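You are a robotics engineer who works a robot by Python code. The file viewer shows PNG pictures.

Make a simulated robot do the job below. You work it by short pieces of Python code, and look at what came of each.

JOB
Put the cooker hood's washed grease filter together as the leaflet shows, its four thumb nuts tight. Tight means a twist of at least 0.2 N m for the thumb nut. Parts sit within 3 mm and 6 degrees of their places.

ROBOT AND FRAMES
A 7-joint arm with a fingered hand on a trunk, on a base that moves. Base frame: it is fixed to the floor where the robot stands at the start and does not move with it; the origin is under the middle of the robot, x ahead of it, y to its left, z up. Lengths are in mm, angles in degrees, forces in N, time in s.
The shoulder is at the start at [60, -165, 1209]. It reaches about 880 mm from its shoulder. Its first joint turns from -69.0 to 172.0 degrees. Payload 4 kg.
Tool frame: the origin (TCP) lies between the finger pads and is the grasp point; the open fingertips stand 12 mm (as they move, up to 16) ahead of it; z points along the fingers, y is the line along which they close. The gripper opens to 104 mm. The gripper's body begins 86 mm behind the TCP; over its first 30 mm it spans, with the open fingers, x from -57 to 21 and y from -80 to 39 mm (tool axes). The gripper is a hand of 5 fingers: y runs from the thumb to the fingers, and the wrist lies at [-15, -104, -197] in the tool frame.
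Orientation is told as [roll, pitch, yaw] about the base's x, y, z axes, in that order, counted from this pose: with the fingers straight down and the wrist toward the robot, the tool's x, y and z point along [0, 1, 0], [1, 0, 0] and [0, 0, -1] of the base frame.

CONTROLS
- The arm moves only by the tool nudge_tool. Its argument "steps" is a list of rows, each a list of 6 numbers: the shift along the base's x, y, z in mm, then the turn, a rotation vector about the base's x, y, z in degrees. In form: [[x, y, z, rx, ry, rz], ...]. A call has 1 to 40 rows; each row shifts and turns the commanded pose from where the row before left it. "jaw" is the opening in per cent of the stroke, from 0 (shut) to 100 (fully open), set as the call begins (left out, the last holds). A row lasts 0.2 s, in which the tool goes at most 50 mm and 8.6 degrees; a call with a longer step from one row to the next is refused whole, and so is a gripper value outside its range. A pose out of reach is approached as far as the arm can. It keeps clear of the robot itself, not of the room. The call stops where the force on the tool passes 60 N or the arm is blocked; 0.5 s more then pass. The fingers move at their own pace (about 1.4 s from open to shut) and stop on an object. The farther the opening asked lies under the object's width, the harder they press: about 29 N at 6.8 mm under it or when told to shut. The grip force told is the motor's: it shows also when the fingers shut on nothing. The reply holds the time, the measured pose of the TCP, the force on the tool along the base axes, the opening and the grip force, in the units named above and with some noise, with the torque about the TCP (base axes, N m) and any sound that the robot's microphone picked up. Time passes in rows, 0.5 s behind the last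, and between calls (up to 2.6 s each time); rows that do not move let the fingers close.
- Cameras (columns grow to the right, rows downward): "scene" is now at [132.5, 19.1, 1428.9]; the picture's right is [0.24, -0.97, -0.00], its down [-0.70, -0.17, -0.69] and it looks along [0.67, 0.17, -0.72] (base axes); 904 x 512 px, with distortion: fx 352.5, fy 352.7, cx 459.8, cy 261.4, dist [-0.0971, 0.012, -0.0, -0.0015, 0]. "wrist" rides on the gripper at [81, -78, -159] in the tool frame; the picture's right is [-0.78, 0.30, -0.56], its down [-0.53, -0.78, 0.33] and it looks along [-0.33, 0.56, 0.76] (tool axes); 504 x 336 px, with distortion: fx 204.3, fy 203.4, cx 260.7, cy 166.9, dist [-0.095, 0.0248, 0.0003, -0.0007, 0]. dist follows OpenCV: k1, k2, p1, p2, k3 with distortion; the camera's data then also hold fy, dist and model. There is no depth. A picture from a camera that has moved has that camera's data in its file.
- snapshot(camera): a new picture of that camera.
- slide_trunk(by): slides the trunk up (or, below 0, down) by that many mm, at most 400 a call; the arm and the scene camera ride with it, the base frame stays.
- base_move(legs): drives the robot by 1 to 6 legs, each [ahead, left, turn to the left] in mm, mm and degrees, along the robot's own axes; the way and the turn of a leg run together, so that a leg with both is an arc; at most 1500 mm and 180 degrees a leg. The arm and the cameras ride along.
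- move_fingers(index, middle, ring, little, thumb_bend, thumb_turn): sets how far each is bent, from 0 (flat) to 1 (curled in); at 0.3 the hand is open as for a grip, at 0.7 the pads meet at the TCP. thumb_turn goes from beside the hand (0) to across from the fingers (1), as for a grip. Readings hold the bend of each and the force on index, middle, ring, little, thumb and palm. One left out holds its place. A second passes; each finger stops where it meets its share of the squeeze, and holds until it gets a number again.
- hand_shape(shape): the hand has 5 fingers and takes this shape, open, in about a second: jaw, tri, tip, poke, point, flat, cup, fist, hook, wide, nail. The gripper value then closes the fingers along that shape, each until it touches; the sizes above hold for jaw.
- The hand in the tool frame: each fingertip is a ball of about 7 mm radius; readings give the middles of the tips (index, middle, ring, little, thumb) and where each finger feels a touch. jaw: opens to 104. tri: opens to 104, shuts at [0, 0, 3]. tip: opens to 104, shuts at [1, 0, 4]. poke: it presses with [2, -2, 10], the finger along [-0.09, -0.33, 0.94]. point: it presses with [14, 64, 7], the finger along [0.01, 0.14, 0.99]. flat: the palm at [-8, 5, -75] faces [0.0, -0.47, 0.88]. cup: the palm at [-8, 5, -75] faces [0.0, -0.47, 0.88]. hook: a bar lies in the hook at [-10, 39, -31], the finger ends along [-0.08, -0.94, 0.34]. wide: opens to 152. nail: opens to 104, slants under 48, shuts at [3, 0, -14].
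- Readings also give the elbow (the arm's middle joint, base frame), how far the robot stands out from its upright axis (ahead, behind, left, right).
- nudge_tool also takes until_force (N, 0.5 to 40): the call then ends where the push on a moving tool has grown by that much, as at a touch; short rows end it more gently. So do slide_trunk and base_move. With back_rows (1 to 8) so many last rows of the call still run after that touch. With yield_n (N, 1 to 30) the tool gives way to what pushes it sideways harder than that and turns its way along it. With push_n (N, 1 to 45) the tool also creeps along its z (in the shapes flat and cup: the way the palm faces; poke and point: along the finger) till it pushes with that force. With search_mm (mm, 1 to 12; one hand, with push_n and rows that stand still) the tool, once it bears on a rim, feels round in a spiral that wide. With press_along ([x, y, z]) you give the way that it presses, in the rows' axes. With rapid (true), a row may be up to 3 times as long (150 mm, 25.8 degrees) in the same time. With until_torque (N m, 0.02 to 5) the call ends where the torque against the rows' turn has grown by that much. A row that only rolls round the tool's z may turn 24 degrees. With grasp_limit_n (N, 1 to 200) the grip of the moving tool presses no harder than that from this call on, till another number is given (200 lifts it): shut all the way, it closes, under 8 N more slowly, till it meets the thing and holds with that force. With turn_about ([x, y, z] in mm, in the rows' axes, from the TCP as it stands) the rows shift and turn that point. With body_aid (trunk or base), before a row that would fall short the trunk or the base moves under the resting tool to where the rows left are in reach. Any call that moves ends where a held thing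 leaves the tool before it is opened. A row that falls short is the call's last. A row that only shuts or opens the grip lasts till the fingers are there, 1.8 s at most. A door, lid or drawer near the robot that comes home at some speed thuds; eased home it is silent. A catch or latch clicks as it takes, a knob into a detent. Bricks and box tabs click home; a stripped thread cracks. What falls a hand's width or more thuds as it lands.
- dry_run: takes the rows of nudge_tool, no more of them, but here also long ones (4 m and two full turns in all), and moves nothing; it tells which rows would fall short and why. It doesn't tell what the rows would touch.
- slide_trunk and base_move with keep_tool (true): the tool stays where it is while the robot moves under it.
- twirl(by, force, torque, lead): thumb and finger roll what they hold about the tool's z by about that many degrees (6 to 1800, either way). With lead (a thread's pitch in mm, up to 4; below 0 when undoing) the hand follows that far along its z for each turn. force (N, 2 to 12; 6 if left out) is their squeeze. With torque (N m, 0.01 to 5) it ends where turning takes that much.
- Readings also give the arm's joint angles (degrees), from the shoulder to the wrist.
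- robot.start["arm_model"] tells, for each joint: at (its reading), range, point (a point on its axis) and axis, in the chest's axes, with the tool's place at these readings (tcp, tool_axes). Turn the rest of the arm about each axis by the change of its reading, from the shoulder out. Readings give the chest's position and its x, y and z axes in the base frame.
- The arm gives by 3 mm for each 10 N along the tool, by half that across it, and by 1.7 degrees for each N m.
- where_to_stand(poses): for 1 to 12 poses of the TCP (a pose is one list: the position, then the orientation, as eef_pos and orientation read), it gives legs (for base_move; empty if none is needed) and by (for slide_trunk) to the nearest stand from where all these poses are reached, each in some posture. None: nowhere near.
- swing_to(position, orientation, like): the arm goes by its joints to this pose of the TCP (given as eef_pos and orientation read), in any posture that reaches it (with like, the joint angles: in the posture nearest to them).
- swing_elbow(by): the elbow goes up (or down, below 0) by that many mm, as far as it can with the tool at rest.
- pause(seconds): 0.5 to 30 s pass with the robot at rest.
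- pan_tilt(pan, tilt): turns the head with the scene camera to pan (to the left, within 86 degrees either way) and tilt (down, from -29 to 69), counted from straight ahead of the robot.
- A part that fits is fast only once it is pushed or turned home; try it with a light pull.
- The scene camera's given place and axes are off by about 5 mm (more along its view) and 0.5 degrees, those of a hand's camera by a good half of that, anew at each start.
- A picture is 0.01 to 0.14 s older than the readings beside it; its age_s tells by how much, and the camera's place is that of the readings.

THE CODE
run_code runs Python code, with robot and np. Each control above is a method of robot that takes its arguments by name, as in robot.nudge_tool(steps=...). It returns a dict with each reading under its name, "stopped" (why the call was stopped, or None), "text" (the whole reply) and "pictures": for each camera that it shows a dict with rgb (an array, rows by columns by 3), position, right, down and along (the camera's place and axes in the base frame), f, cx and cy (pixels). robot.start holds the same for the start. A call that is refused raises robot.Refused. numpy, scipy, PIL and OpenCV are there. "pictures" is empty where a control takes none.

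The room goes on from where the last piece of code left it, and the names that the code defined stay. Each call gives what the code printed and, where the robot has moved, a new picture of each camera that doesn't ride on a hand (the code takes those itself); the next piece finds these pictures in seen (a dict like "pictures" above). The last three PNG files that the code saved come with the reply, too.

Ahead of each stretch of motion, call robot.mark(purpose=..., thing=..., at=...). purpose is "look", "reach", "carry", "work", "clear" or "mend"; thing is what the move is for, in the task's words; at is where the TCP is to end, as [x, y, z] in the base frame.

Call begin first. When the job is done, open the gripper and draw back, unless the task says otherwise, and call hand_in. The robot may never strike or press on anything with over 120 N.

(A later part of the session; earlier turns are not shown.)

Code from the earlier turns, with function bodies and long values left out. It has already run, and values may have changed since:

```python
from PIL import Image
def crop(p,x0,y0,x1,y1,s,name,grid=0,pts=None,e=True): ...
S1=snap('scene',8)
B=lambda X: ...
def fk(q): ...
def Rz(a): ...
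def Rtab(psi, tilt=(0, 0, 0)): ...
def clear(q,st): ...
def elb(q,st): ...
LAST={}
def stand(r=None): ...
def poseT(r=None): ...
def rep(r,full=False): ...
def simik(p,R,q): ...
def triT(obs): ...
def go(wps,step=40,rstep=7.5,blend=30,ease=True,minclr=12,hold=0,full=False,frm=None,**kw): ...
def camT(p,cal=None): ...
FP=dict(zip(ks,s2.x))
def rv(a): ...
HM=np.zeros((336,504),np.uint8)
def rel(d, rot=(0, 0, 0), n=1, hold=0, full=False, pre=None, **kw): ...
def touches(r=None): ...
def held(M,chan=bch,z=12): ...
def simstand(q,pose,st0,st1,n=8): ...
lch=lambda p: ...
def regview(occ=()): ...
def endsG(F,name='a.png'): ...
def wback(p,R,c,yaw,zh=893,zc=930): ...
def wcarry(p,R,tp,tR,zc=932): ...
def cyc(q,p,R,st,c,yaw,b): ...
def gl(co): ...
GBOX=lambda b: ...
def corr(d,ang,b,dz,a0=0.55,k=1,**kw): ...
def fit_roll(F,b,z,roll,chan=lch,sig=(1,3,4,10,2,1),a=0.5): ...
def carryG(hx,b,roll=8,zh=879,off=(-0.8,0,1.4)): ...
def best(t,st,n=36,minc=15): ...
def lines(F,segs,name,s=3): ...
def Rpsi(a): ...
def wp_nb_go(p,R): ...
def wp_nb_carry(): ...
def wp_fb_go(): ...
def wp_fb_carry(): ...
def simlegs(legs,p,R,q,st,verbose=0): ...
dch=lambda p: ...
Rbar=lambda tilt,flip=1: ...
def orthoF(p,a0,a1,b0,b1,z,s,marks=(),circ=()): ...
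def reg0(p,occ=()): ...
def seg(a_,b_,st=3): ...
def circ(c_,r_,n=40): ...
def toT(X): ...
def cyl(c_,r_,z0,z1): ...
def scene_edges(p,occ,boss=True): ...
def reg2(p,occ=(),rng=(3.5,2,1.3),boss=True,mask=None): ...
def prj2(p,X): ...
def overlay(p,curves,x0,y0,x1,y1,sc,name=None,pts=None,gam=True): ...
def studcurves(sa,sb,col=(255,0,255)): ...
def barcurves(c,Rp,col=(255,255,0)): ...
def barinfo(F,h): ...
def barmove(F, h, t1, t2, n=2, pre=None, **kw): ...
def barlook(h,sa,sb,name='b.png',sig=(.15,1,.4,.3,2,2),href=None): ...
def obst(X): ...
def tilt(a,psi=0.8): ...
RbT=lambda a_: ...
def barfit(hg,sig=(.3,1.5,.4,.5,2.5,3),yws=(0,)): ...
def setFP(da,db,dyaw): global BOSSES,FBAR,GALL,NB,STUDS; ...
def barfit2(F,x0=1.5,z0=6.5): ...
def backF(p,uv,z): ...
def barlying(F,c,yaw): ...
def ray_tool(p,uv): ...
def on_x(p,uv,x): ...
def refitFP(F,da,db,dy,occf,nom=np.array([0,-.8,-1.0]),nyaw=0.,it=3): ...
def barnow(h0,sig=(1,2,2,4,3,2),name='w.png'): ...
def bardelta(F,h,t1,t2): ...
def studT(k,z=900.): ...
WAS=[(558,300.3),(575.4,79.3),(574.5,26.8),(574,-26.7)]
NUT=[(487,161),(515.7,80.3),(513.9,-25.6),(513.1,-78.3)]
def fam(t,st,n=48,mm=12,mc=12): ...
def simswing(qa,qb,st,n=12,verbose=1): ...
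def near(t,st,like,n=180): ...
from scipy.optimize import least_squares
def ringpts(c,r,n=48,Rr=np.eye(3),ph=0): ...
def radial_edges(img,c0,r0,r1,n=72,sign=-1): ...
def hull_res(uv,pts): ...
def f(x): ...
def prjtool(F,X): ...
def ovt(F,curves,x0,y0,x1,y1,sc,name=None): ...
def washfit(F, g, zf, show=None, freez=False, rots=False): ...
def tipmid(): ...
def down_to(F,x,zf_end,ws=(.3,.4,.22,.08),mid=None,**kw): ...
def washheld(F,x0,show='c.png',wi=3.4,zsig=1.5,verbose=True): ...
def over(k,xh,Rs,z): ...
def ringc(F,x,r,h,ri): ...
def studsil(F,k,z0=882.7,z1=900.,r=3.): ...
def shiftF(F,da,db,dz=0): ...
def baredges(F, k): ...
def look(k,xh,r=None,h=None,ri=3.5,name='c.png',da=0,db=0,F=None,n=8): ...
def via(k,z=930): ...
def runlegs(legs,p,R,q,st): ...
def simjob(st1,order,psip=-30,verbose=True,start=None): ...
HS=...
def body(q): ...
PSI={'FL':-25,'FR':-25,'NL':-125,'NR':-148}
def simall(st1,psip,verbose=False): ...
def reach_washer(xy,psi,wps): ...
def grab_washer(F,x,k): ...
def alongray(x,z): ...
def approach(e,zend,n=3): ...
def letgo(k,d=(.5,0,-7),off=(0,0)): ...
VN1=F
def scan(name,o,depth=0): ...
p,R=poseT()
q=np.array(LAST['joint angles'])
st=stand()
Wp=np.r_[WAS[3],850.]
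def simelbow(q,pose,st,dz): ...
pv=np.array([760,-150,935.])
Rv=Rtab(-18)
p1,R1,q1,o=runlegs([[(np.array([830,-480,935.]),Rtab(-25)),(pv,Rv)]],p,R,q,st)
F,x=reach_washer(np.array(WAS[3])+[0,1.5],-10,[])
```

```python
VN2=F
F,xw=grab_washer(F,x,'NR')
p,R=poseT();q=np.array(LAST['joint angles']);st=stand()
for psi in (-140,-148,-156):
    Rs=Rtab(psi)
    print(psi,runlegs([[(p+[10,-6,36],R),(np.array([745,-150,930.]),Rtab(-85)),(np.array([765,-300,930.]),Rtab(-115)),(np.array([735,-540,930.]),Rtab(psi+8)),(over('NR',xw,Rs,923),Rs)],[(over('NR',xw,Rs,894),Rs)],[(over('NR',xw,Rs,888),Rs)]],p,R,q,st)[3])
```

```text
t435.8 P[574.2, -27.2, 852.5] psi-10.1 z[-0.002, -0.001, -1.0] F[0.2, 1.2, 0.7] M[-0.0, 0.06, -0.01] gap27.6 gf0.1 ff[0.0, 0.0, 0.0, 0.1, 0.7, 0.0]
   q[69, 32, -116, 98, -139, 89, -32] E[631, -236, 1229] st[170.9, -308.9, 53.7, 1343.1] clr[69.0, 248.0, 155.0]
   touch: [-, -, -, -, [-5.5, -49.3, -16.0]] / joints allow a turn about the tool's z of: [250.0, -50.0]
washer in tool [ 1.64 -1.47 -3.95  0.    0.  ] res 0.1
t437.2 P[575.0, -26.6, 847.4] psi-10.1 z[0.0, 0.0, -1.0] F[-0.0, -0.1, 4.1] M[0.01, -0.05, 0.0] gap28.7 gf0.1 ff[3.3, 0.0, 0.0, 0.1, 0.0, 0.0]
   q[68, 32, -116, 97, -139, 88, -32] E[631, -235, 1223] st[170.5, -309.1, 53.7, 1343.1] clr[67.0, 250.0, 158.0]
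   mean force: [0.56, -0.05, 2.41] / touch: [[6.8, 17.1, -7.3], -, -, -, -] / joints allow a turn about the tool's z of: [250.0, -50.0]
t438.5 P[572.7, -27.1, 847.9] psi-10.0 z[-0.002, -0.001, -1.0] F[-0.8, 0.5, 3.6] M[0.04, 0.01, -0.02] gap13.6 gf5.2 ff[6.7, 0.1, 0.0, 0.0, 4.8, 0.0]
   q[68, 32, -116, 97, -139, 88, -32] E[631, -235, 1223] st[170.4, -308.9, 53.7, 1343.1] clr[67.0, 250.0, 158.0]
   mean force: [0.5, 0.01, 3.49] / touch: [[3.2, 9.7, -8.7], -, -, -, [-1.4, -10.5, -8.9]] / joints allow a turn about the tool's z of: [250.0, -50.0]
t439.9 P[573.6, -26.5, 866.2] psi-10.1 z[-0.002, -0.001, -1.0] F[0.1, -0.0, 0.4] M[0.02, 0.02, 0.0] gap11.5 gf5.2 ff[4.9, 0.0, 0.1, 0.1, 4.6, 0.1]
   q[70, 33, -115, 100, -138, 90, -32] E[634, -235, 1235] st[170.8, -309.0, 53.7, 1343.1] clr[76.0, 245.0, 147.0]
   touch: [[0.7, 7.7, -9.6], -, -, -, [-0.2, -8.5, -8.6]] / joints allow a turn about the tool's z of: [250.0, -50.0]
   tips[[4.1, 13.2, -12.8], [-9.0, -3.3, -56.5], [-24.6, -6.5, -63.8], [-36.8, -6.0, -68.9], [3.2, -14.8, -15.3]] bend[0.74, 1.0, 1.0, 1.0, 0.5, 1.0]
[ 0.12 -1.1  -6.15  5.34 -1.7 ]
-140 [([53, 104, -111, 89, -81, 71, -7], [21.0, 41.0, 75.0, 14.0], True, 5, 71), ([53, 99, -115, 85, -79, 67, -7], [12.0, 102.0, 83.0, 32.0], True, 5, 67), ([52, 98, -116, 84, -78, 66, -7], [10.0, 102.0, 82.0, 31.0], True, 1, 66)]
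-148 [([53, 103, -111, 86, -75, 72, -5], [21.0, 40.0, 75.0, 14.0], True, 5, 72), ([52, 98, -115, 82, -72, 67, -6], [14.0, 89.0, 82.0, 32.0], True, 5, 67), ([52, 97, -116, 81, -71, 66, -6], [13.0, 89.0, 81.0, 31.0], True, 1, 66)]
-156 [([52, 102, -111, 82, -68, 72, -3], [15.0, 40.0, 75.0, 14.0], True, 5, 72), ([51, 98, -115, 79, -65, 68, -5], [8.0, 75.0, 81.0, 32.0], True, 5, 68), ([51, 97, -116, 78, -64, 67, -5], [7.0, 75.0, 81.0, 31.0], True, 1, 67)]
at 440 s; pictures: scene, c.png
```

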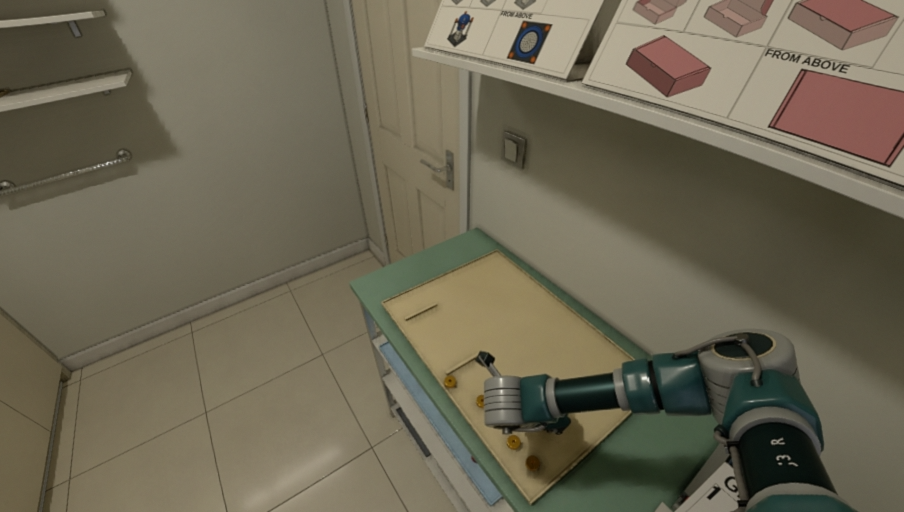

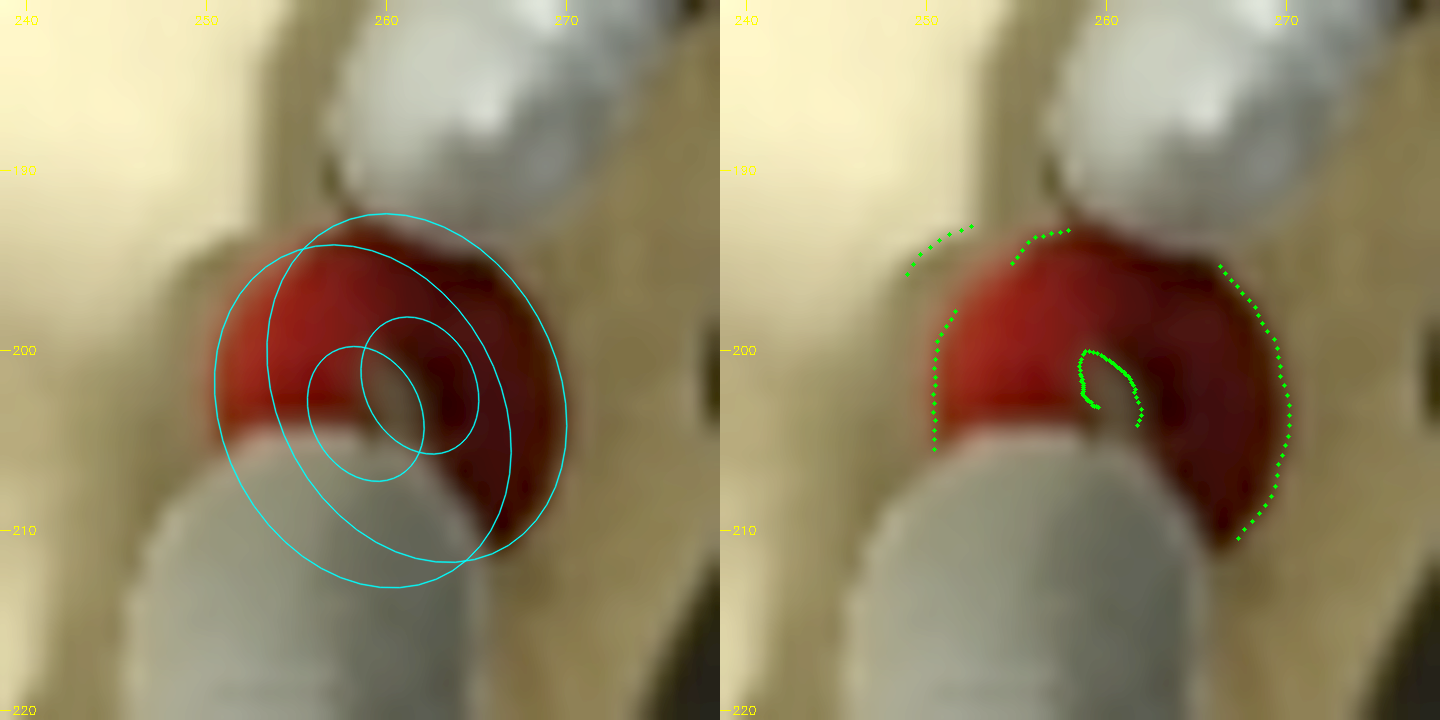

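```python
HS=np.vstack([HS,[2,-42,-24,10]])
xw=alongray(xw,-5.0);Rs=Rtab(-146);PSI['NR']=-146;tgt=over('NR',xw,Rs,923)
go([(p+[10,-6,36],R),(np.array([745,-150,930.]),Rtab(-85)),(np.array([765,-300,930.]),Rtab(-115)),(np.array([735,-540,928.]),Rtab(-140)),(tgt+[8,2,0],Rs)],blend=30)
print(touches())
F,e=look('NR',xw)
cur=[(np.linspace([654,gv,853],[582,gv,1055.],15),(255,255,0)) for gv in(-618,)]
overlay(F,cur,0,0,504,336,3,'w.png')
```

```text
t445.5 P[686.2, -609.3, 918.8] psi-145.6 z[0.0, 0.0, -1.0] F[-0.1, 0.0, -0.1] M[0.01, 0.01, -0.04] gap11.8 gf4.7 ff[6.1, 0.1, 0.0, 0.0, 5.9, 0.0]
   q[51, 103, -108, 86, -76, 73, -6] E[573, -599, 1376] st[172.1, -312.8, 53.7, 1339.9] clr[31.0, 91.0, 88.0]
   touch: [[1.5, 7.1, -9.5], -, -, -, [-0.3, -8.6, -7.3]] / joints allow a turn about the tool's z of: [360.0, -100.0]
[[1.5, 7.1, -9.5], None, None, None, [-0.3, -8.6, -7.3]]
reg2 [ 0.94  0.21 -2.32  0.01  0.01 -0.08] 109 0.41 tool in frame [ -93.66 -151.01  916.97]
bar edges [(np.float64(-1.0), np.float64(0.09), 13), (np.float64(0.7), np.float64(0.43), 18)]  underside - stud [ 9.01 -0.32 21.97]
at 446 s; pictures: scene, c.png, w.png
```

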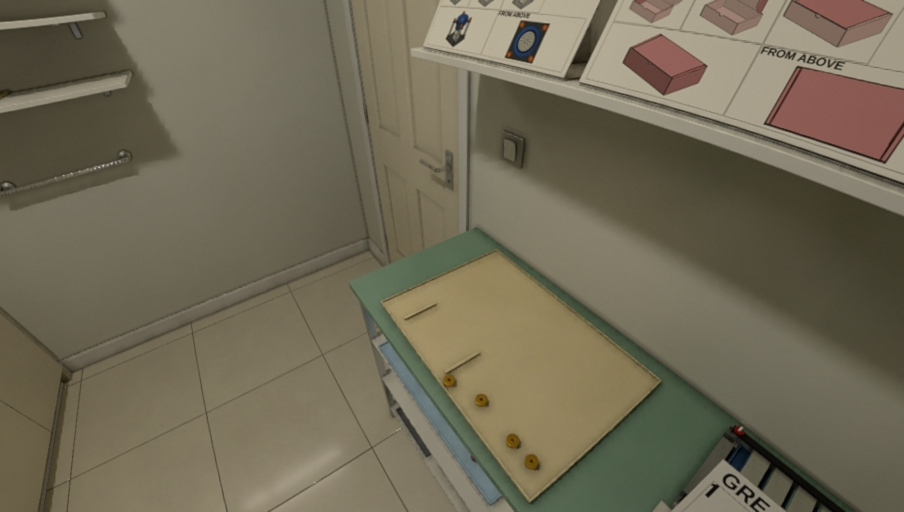

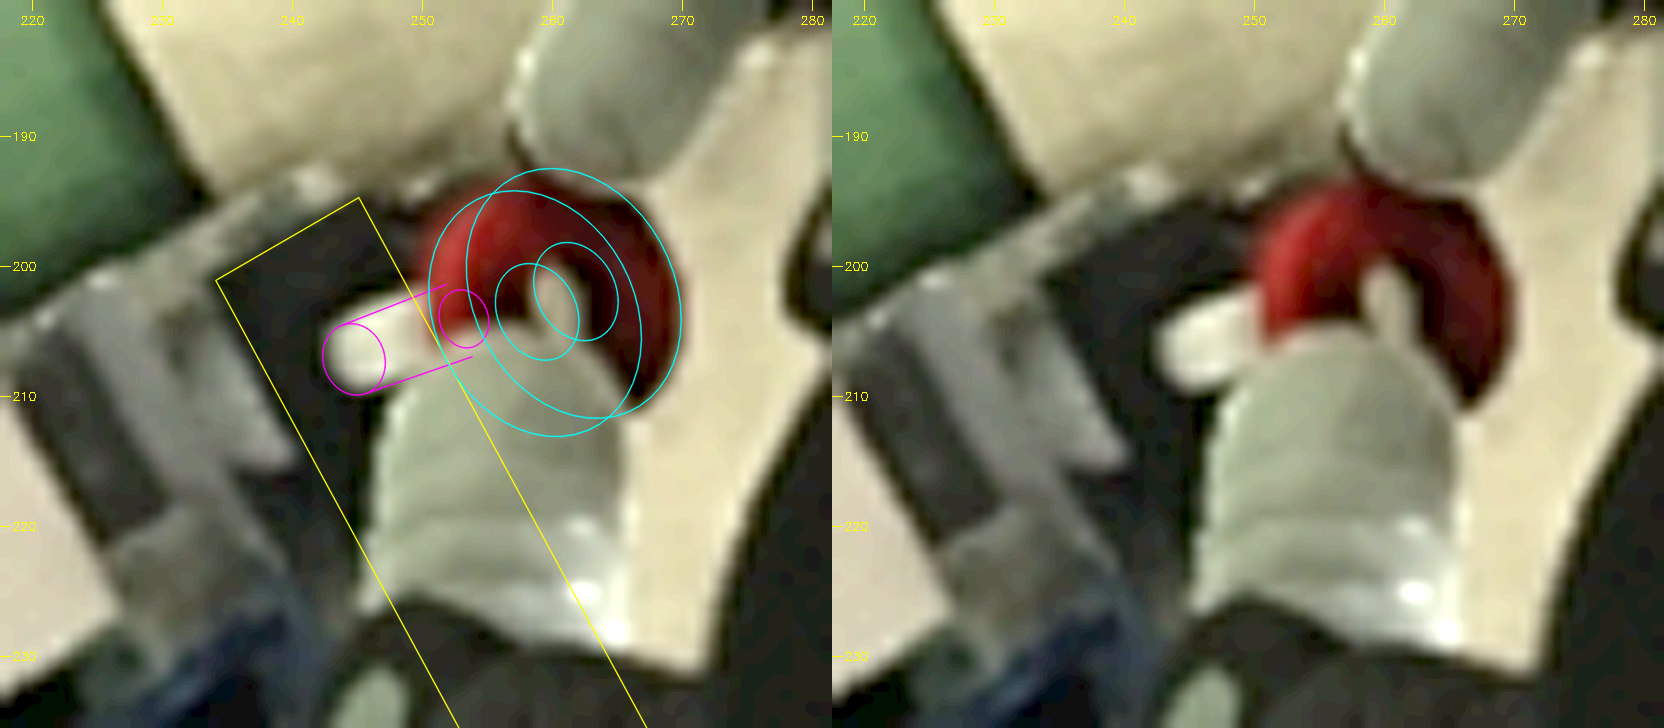

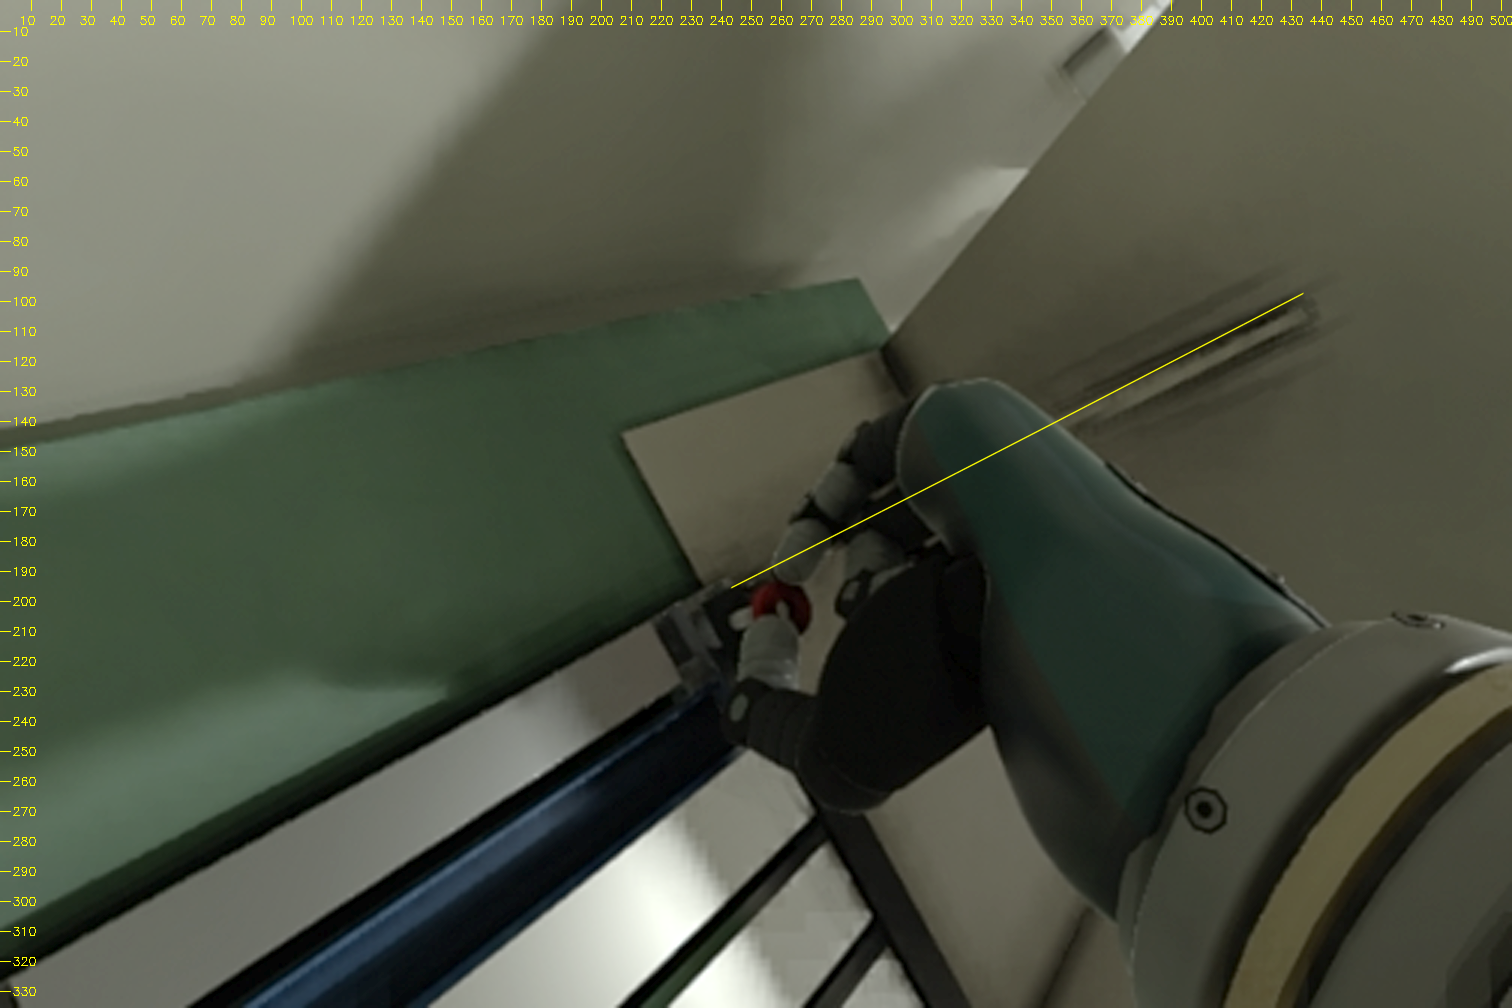

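```python
e=e+[.25,.6,0]
Rf=Rz(FP['yaw']);d=Rf@np.array([-e[0],-e[1],3.5-e[2]])
r=rep(robot.nudge_tool(steps=[B([d[0]*l,d[1]*l,d[2]*w]).tolist()+[0,0,0] for l,w in [(.6,.2),(.4,.35),(0,.3),(0,.15)]],until_force=3));print(touches())
F,e=look('NR',xw)
```

```text
t446.9 P[676.9, -607.6, 899.4] psi-145.6 z[-0.0, -0.002, -1.0] F[-0.2, 0.6, -0.1] M[0.0, 0.01, -0.04] gap11.8 gf4.6 ff[6.1, 0.0, 0.0, 0.1, 5.9, 0.0]
   q[50, 101, -110, 86, -76, 69, -5] E[583, -592, 1366] st[172.2, -312.8, 53.7, 1339.9] clr[18.0, 94.0, 84.0]
   touch: [[1.4, 6.5, -8.8], -, -, -, [-0.1, -8.4, -8.5]] / joints allow a turn about the tool's z of: [360.0, -100.0]
[[1.4, 6.5, -8.8], None, None, None, [-0.1, -8.4, -8.5]]
reg2 [ 1.69  0.51 -2.25  0.01  0.01 -0.09] 91 0.41 tool in frame [-102.51 -148.97  897.29]
bar edges [(np.float64(-0.9), np.float64(0.23), 15), (np.float64(1.2), np.float64(0.51), 20)]  underside - stud [0.15 1.73 2.29]
at 447 s; pictures: scene, c.png
```

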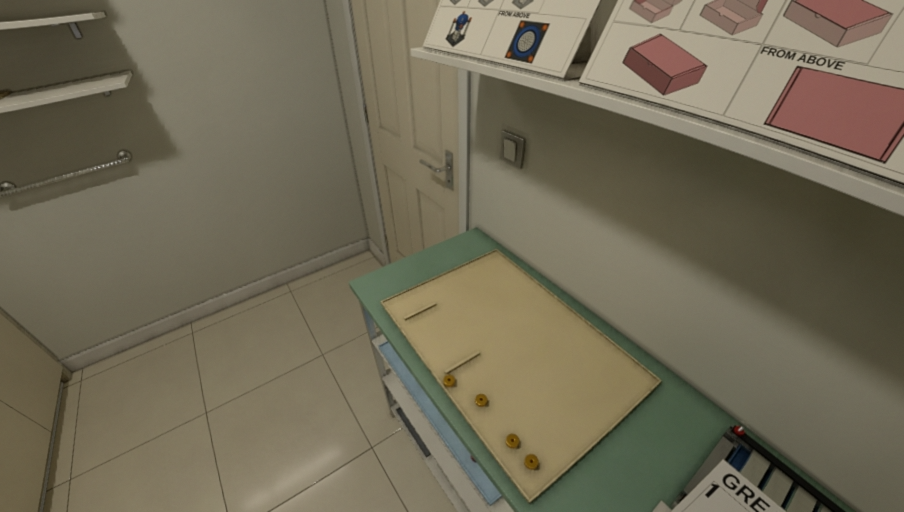

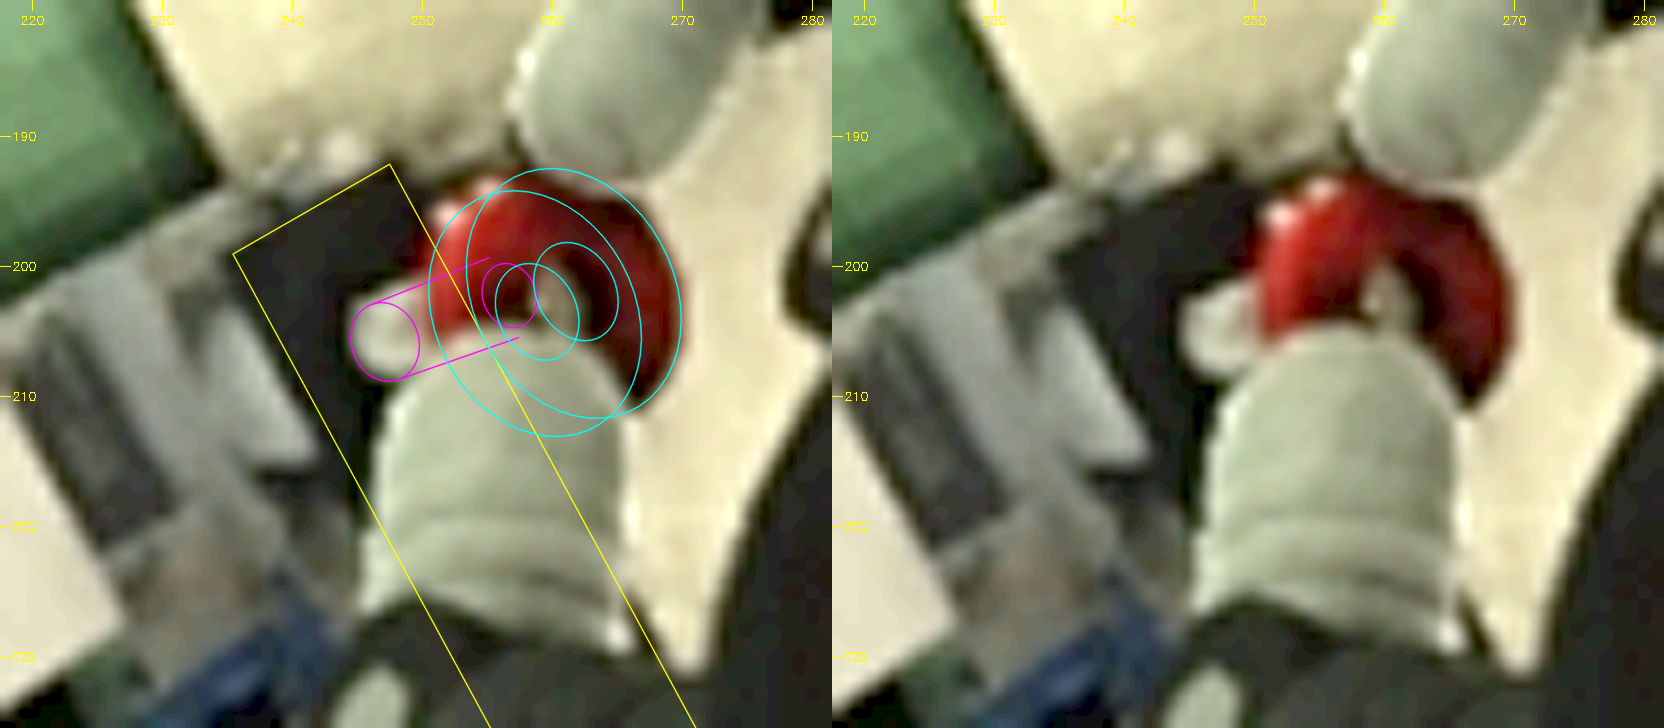

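```python
r=rel([-.4,-2.3,-.5],n=1)
F,e=look('NR',xw)
```

```text
t447.6 P[677.8, -609.9, 900.7] psi-145.6 z[-0.001, -0.001, -1.0] F[0.8, 0.6, -0.3] M[0.04, 0.03, -0.02] gap11.8 gf5.1 ff[6.0, 0.1, 0.1, 0.1, 5.7, 0.0]
   q[50, 101, -110, 86, -75, 69, -5] E[583, -592, 1366] st[172.1, -312.9, 53.7, 1339.9] clr[17.0, 91.0, 84.0]
   touch: [[0.0, 7.0, -9.4], -, -, -, [-0.1, -9.2, -8.2]] / joints allow a turn about the tool's z of: [360.0, -100.0]
reg2 [ 0.16  1.16 -2.05  0.01  0.01 -0.02] 83 0.45 tool in frame [-102.57 -151.64  896.77]
bar edges [(np.float64(-0.7), np.float64(0.28), 16), (np.float64(1.4), np.float64(0.57), 22)]  underside - stud [ 0.09 -0.95  1.77]
at 448 s; pictures: scene, c.png
```

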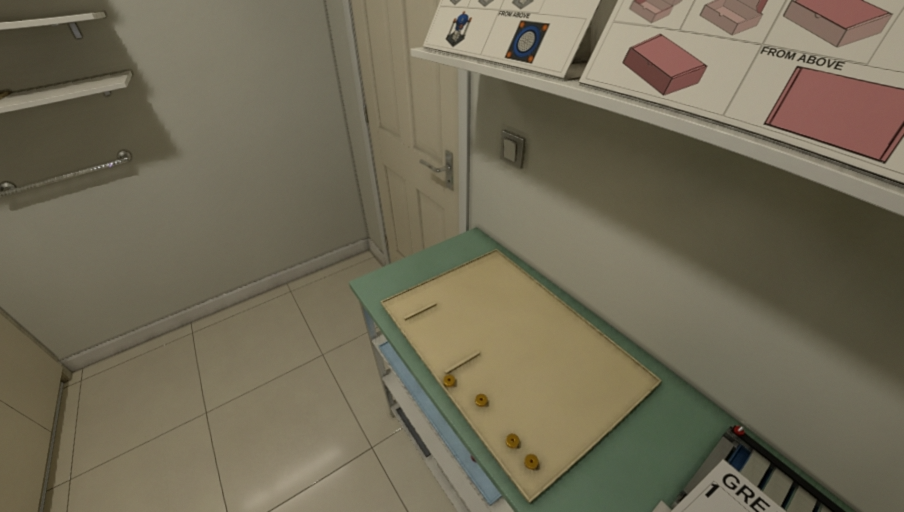

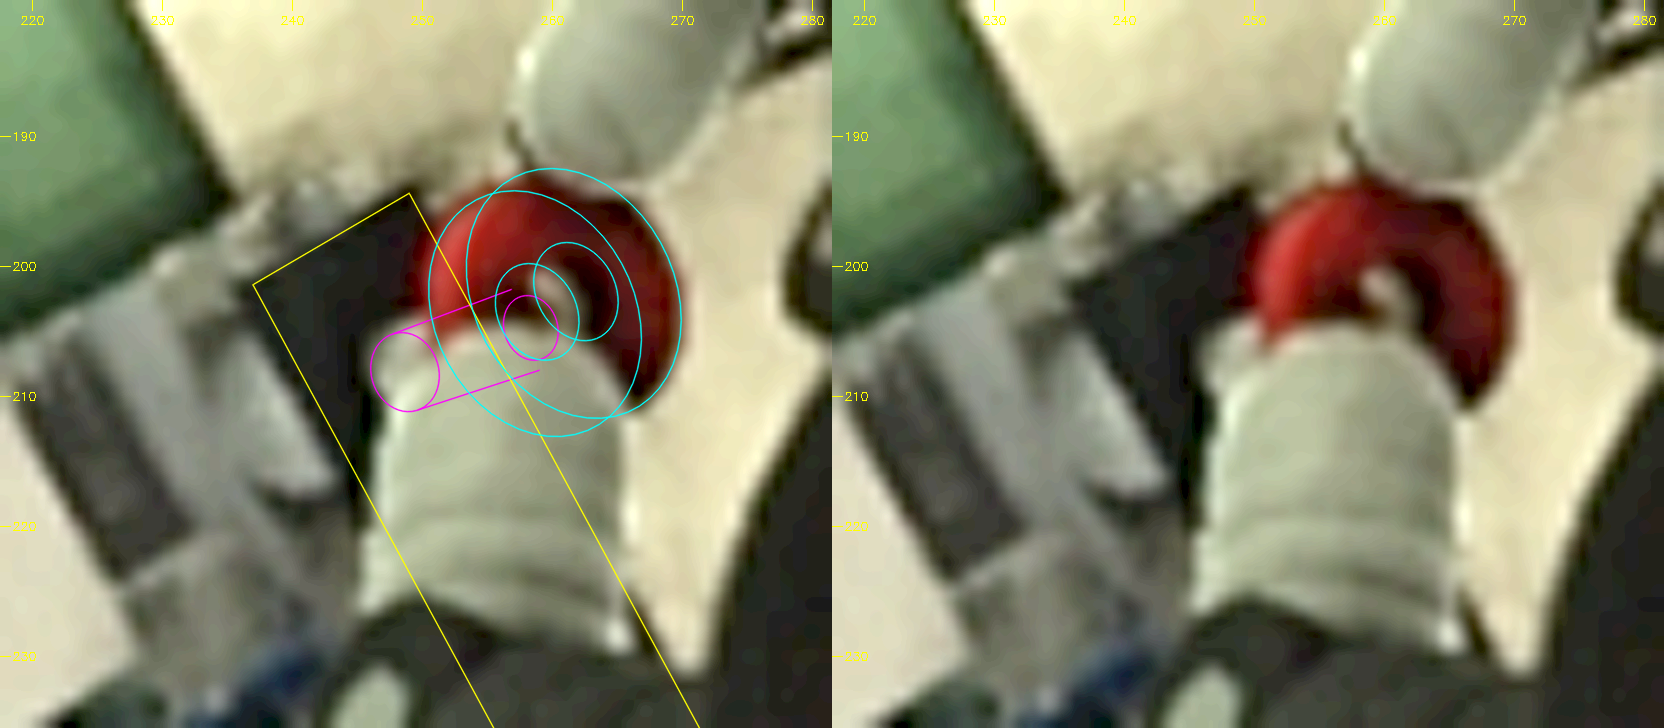

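```python
r=rel([0,0,-8],n=3,hold=1,until_force=2.2);print(touches())
F,e=look('NR',xw)
```

```text
t448.6 P[676.1, -608.6, 890.2] psi-145.6 z[-0.001, -0.001, -1.0] F[0.2, 0.8, 0.1] M[-0.02, 0.0, 0.01] gap11.8 gf4.6 ff[6.1, 0.0, 0.0, 0.1, 5.9, 0.0]
   q[49, 100, -111, 84, -75, 68, -6] E[586, -587, 1361] st[171.9, -312.8, 53.7, 1339.9] clr[14.0, 91.0, 82.0]
   touch: [[0.1, 6.7, -9.3], -, -, -, [-1.2, -9.2, -8.1]] / joints allow a turn about the tool's z of: [200.0, -100.0]
[[0.1, 6.7, -9.3], None, None, None, [-1.2, -9.2, -8.1]]
reg2 [-0.16  1.24 -2.02  0.    0.01 -0.01] 78 0.46 tool in frame [-103.1  -151.51  888.34]
bar edges [(np.float64(-1.3), np.float64(0.37), 13), (np.float64(1.1), np.float64(0.46), 22)]  underside - stud [-0.43 -0.82 -6.66]
at 449 s; pictures: scene, c.png
```

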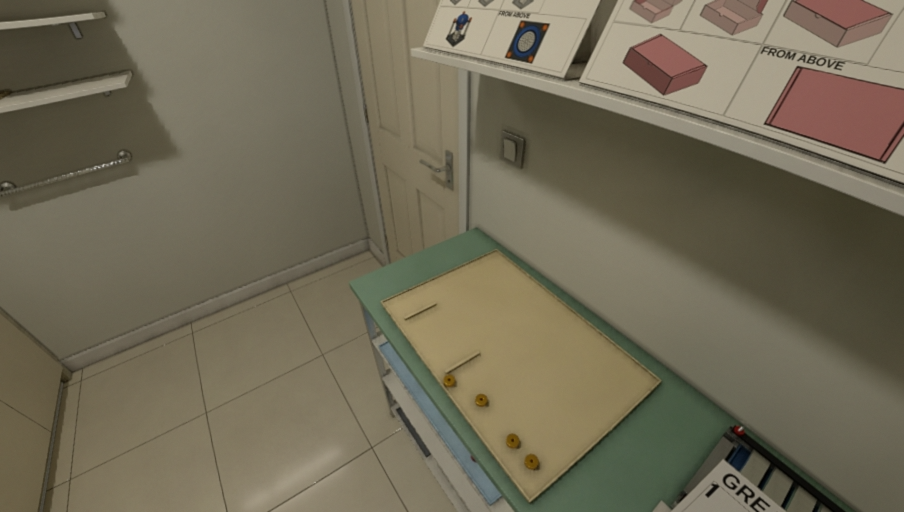

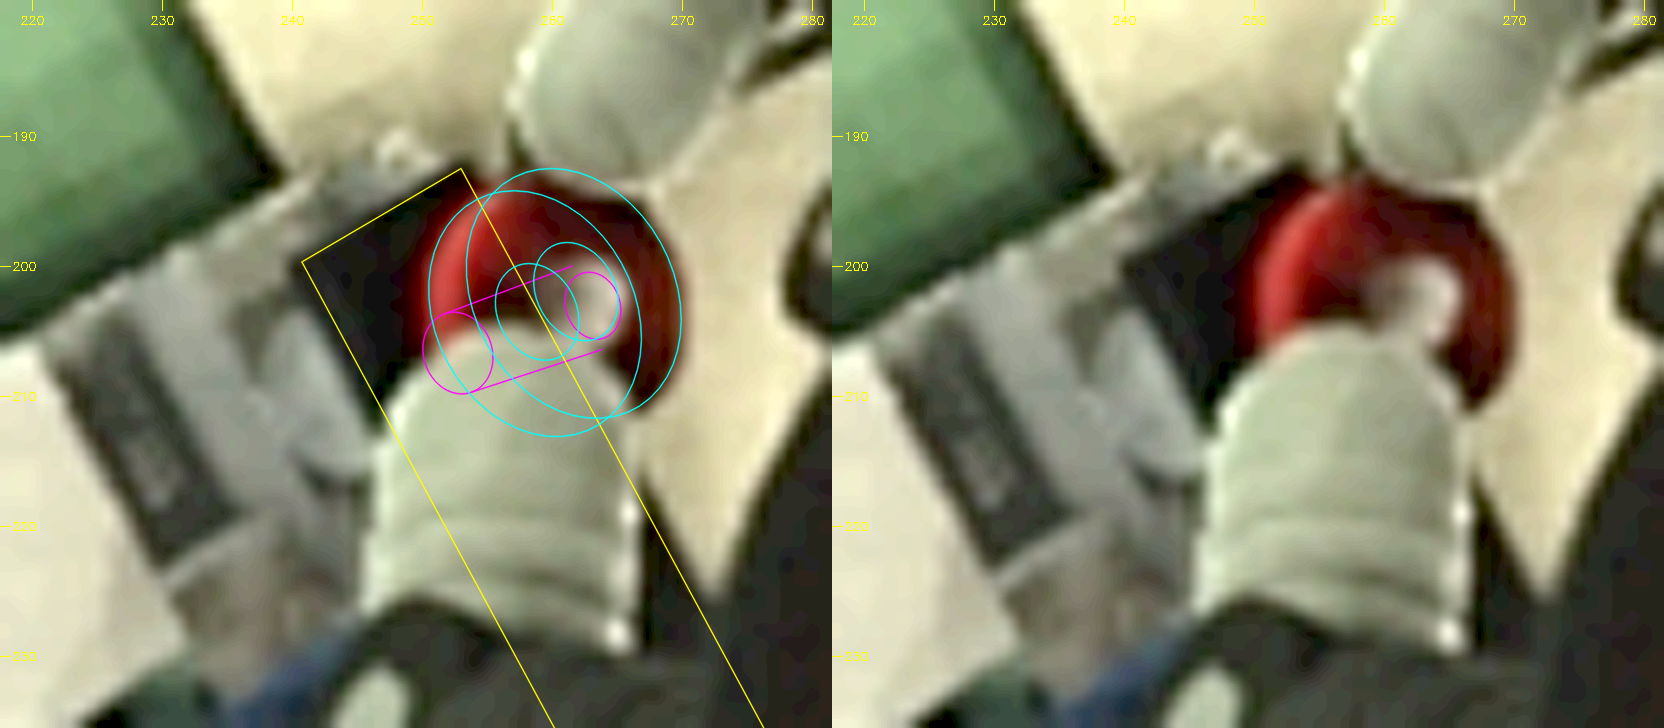

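```python
F,e=letgo('NR',d=(.3,.2,-5),off=(8,4))
a=crop(VN2,50,200,135,275,9,None,grid=10);b=crop(VN2,210,245,310,320,9,None,grid=10);Image.fromarray(np.hstack([a,b])).save('n.png')
```

```text
t449.4 P[677.6, -610.2, 886.6] psi-145.6 z[0.001, -0.001, -1.0] F[-2.0, 0.6, 0.5] M[-0.01, 0.0, 0.0] gap11.9 gf4.5 ff[6.3, 0.0, 0.1, 0.0, 5.6, 0.1]
   q[49, 99, -112, 84, -74, 67, -6] E[586, -586, 1354] st[171.8, -312.7, 53.7, 1339.9] clr[14.0, 91.0, 82.0]
   touch: [[-0.3, 7.1, -8.6], -, -, -, [-1.0, -9.4, -8.0]] / joints allow a turn about the tool's z of: [190.0, -90.0]
t450.9 P[678.1, -609.7, 887.1] psi-145.6 z[-0.0, -0.002, -1.0] F[0.1, 0.7, 0.2] M[0.0, 0.02, 0.02] gap21.7 gf0.1 ff[0.0, 0.1, 0.1, 0.0, 0.1, 0.0]
   q[49, 99, -112, 84, -74, 67, -6] E[586, -586, 1354] st[172.1, -312.8, 53.7, 1339.9] clr[14.0, 92.0, 81.0]
   joints allow a turn about the tool's z of: [190.0, -90.0]
t452.6 P[684.5, -606.6, 923.5] psi-145.6 z[-0.0, -0.002, -1.0] F[-0.1, 1.2, -0.5] M[0.03, -0.02, -0.04] gap21.6 gf0.1 ff[0.0, 0.0, 0.0, 0.0, 0.0, 0.0]
   q[53, 104, -108, 87, -77, 74, -5] E[573, -600, 1375] st[172.0, -312.9, 53.7, 1340.2] clr[31.0, 91.0, 90.0]
   joints allow a turn about the tool's z of: [360.0, -100.0]
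reg2 [ 0.82 -0.06 -2.67  0.    0.01 -0.09] 118 0.47 tool in frame [ -94.64 -148.37  921.94]
bar edges [(np.float64(-1.1), np.float64(0.04), 13), (np.float64(1.2), np.float64(0.45), 19)]  underside - stud [ 8.03  2.32 26.94]
at 453 s; pictures: scene, c.png, n.png
```

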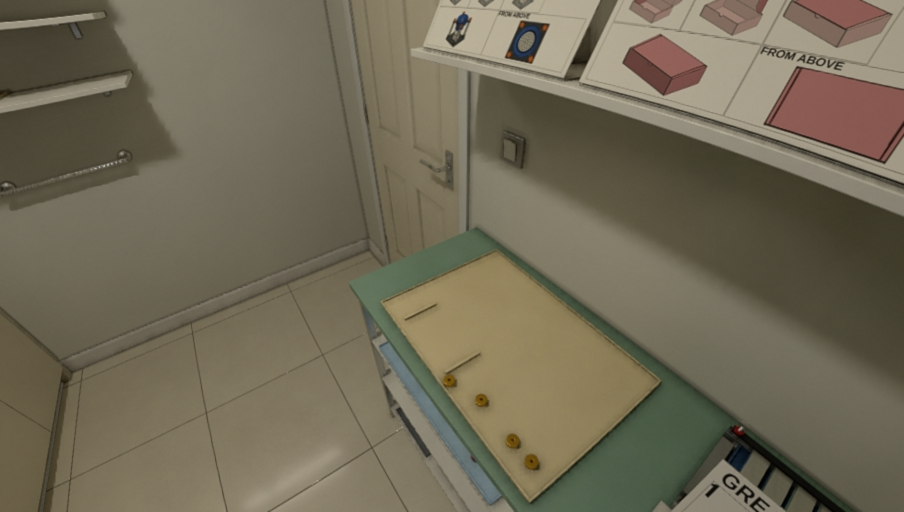

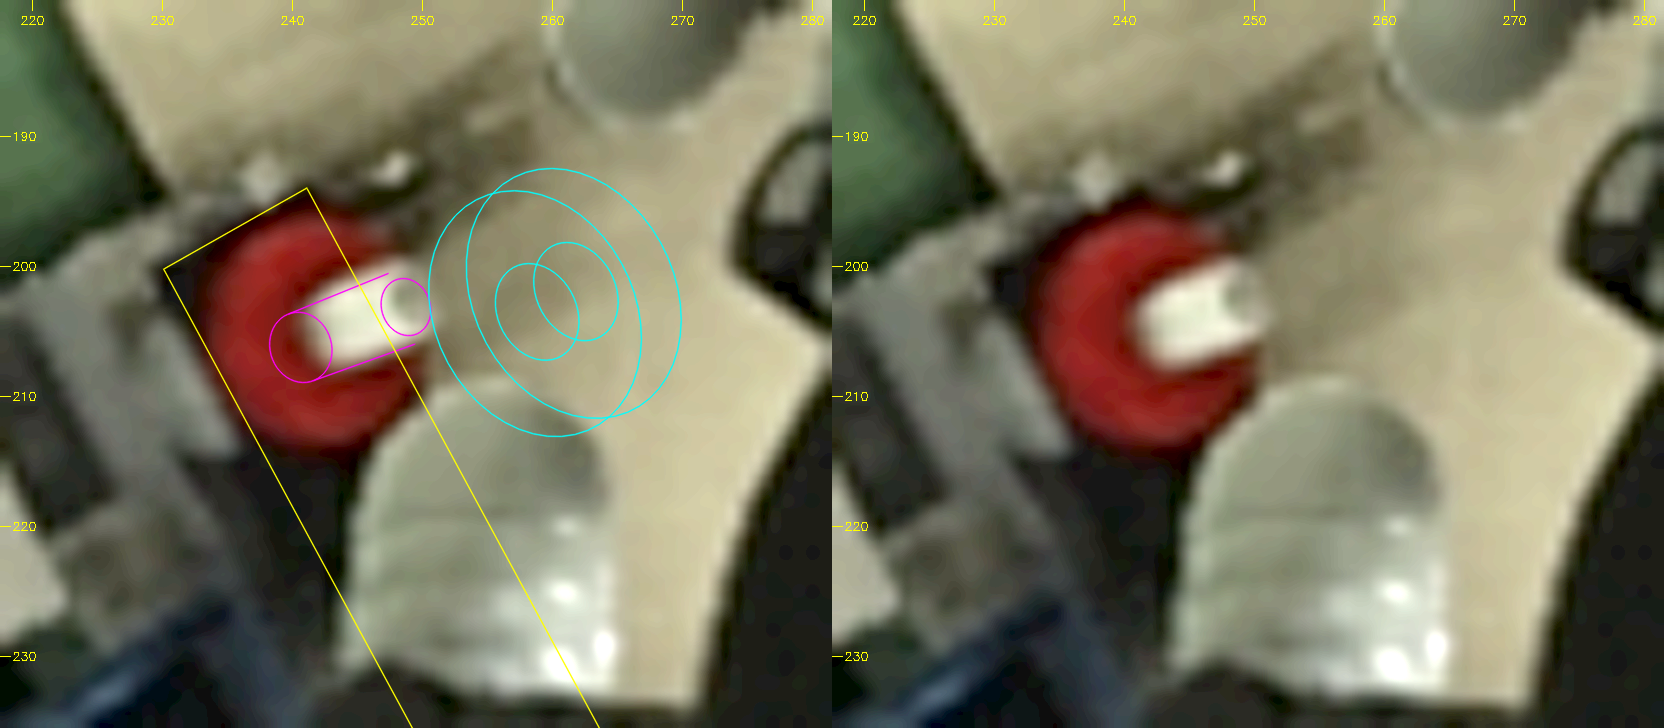

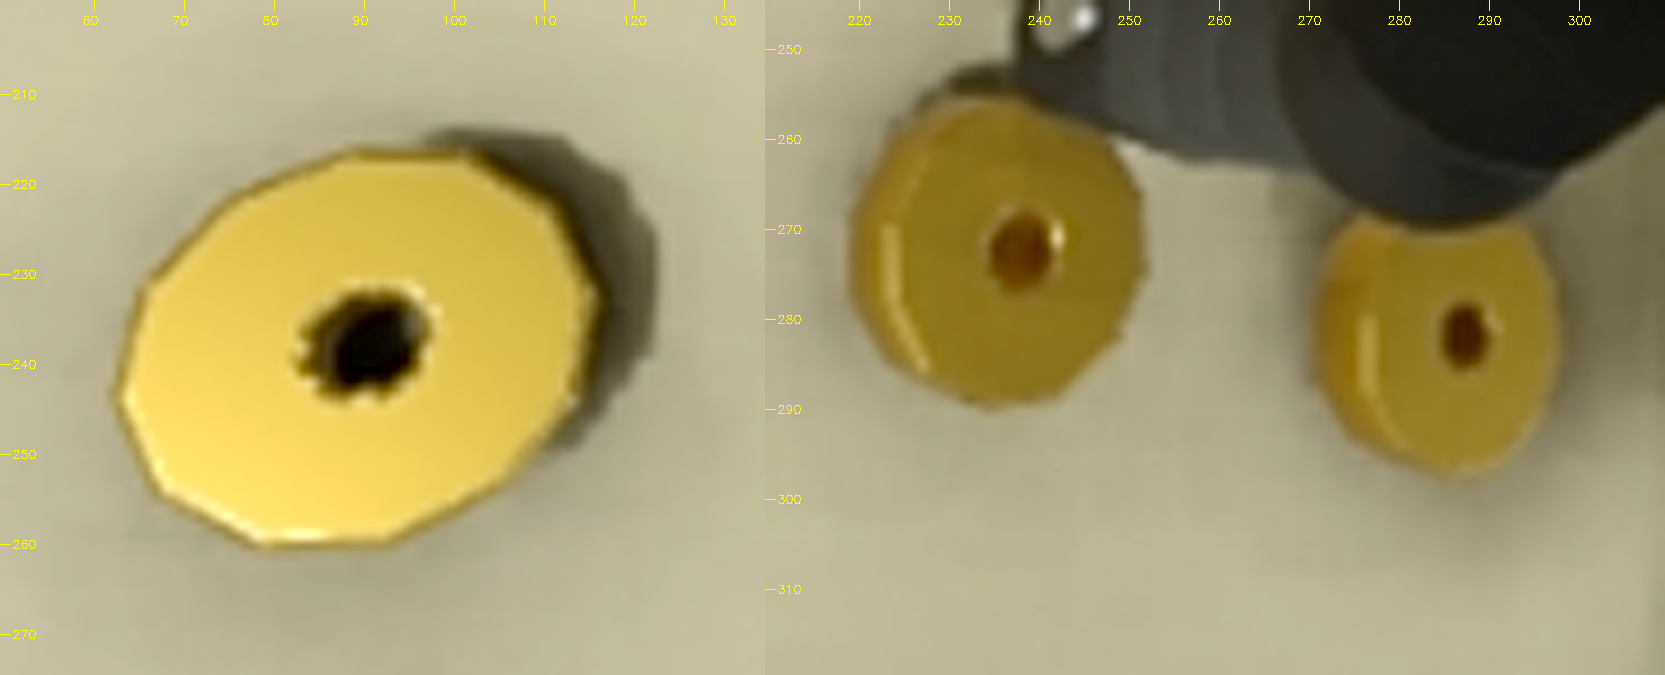

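```python
def nutmask(F,c0,w):
    I=F['rgbf'];y=(I[...,0]-I[...,2])/(I[...,0]+I[...,2]+6);return y
def nutedges(F,cT,r=13.):
    F2=dict(F);F2['cam']=camT(F);c0=prj2(F2,cT)[0];sc=np.linalg.norm(prj2(F2,ringpts(cT,r))-c0,axis=1)
    I=F['rgbf'];Bl=np.log(I[...,2]+8)
    eo=radial_edges(Bl,c0,sc.min()*.7,sc.max()*1.45,96,sign=1);eo=eo[eo[:,2]>.12];ok=HM[np.clip(eo[:,1],0,335).astype(int),np.clip(eo[:,0],0,503).astype(int)]==0
    return eo[ok],F2
out=[]
for nm,V in (('VN1',VN1),('VN2',VN2)):
    V['off']=np.zeros(3)
    for i in (1,2,3):
        cT=np.r_[NUT[i],865.]+[0,2,0];eo,F2=nutedges(V,cT)
        if len(eo)<30: continue
        ch=prj2(F2,np.r_[cT[:2],869.])[0];Rr=V['rgbf'][...,1]
        for _ in range(3): eh=radial_edges(Rr,ch,1,8,sign=1);ch=eh[:,:2].mean(0)
        best_=None
        for ph in (0,10,20):
            def f(x):
                uv=prj2(F2,np.vstack([ringpts([x[0],x[1],869.],x[2],12,ph=np.radians(x[4])),ringpts([x[0],x[1],869-x[3]],x[2],12,ph=np.radians(x[4]))]))
                return np.r_[hull_res(uv,eo[:,:2]),hull_res(prj2(F2,ringpts([x[0],x[1],869.],x[5])),eh[:,:2])]
            s_=least_squares(f,[cT[0],cT[1],13,9,ph,3],loss='soft_l1',f_scale=.25)
            if best_ is None or s_.cost<best_.cost: best_=s_
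        print(nm,i,best_.x.round(2),round(np.median(np.abs(best_.fun)),2),len(eo));out.append((nm,i,V,ch))
for i in (1,2,3):
    ob=[(V,ch) for nm,j,V,ch in out if j==i]
    if len(ob)>1: print(i,triT(ob))
a=crop(S1,630,300,700,370,12,None);Image.fromarray(a).save('n.png')
b=crop(seen['scene'],495,425,550,480,14,None);Image.fromarray(b).save('m.png')
```

```text
VN1 1 [516.91  81.37  13.5    4.04  32.36   3.37] 0.31 96
VN1 2 [515.   -23.8   12.65   7.31   0.35   3.08] 0.23 95
VN1 3 [514.73 -76.24  13.03  11.03  -1.78   3.24] 0.16 96
VN2 1 [516.13  82.01  13.62  20.33  -1.58   3.48] 0.23 96
VN2 2 [514.51 -22.8   12.91   0.    25.65   3.19] 0.28 96
VN2 3 [513.36 -75.39  11.9    7.54  -9.8    3.12] 0.3 96
1 (array([516.2,  82. , 870.3]), [[-0.2, 0.5], [0.5, -0.5]])
2 (array([514.7, -22.2, 870.5]), [[-0.1, 0.5], [0.3, -0.5]])
3 (array([513.9, -74.7, 870.1]), [[-0.1, 0.4], [0.2, -0.4]])
at 453 s; pictures: n.png, m.png
```

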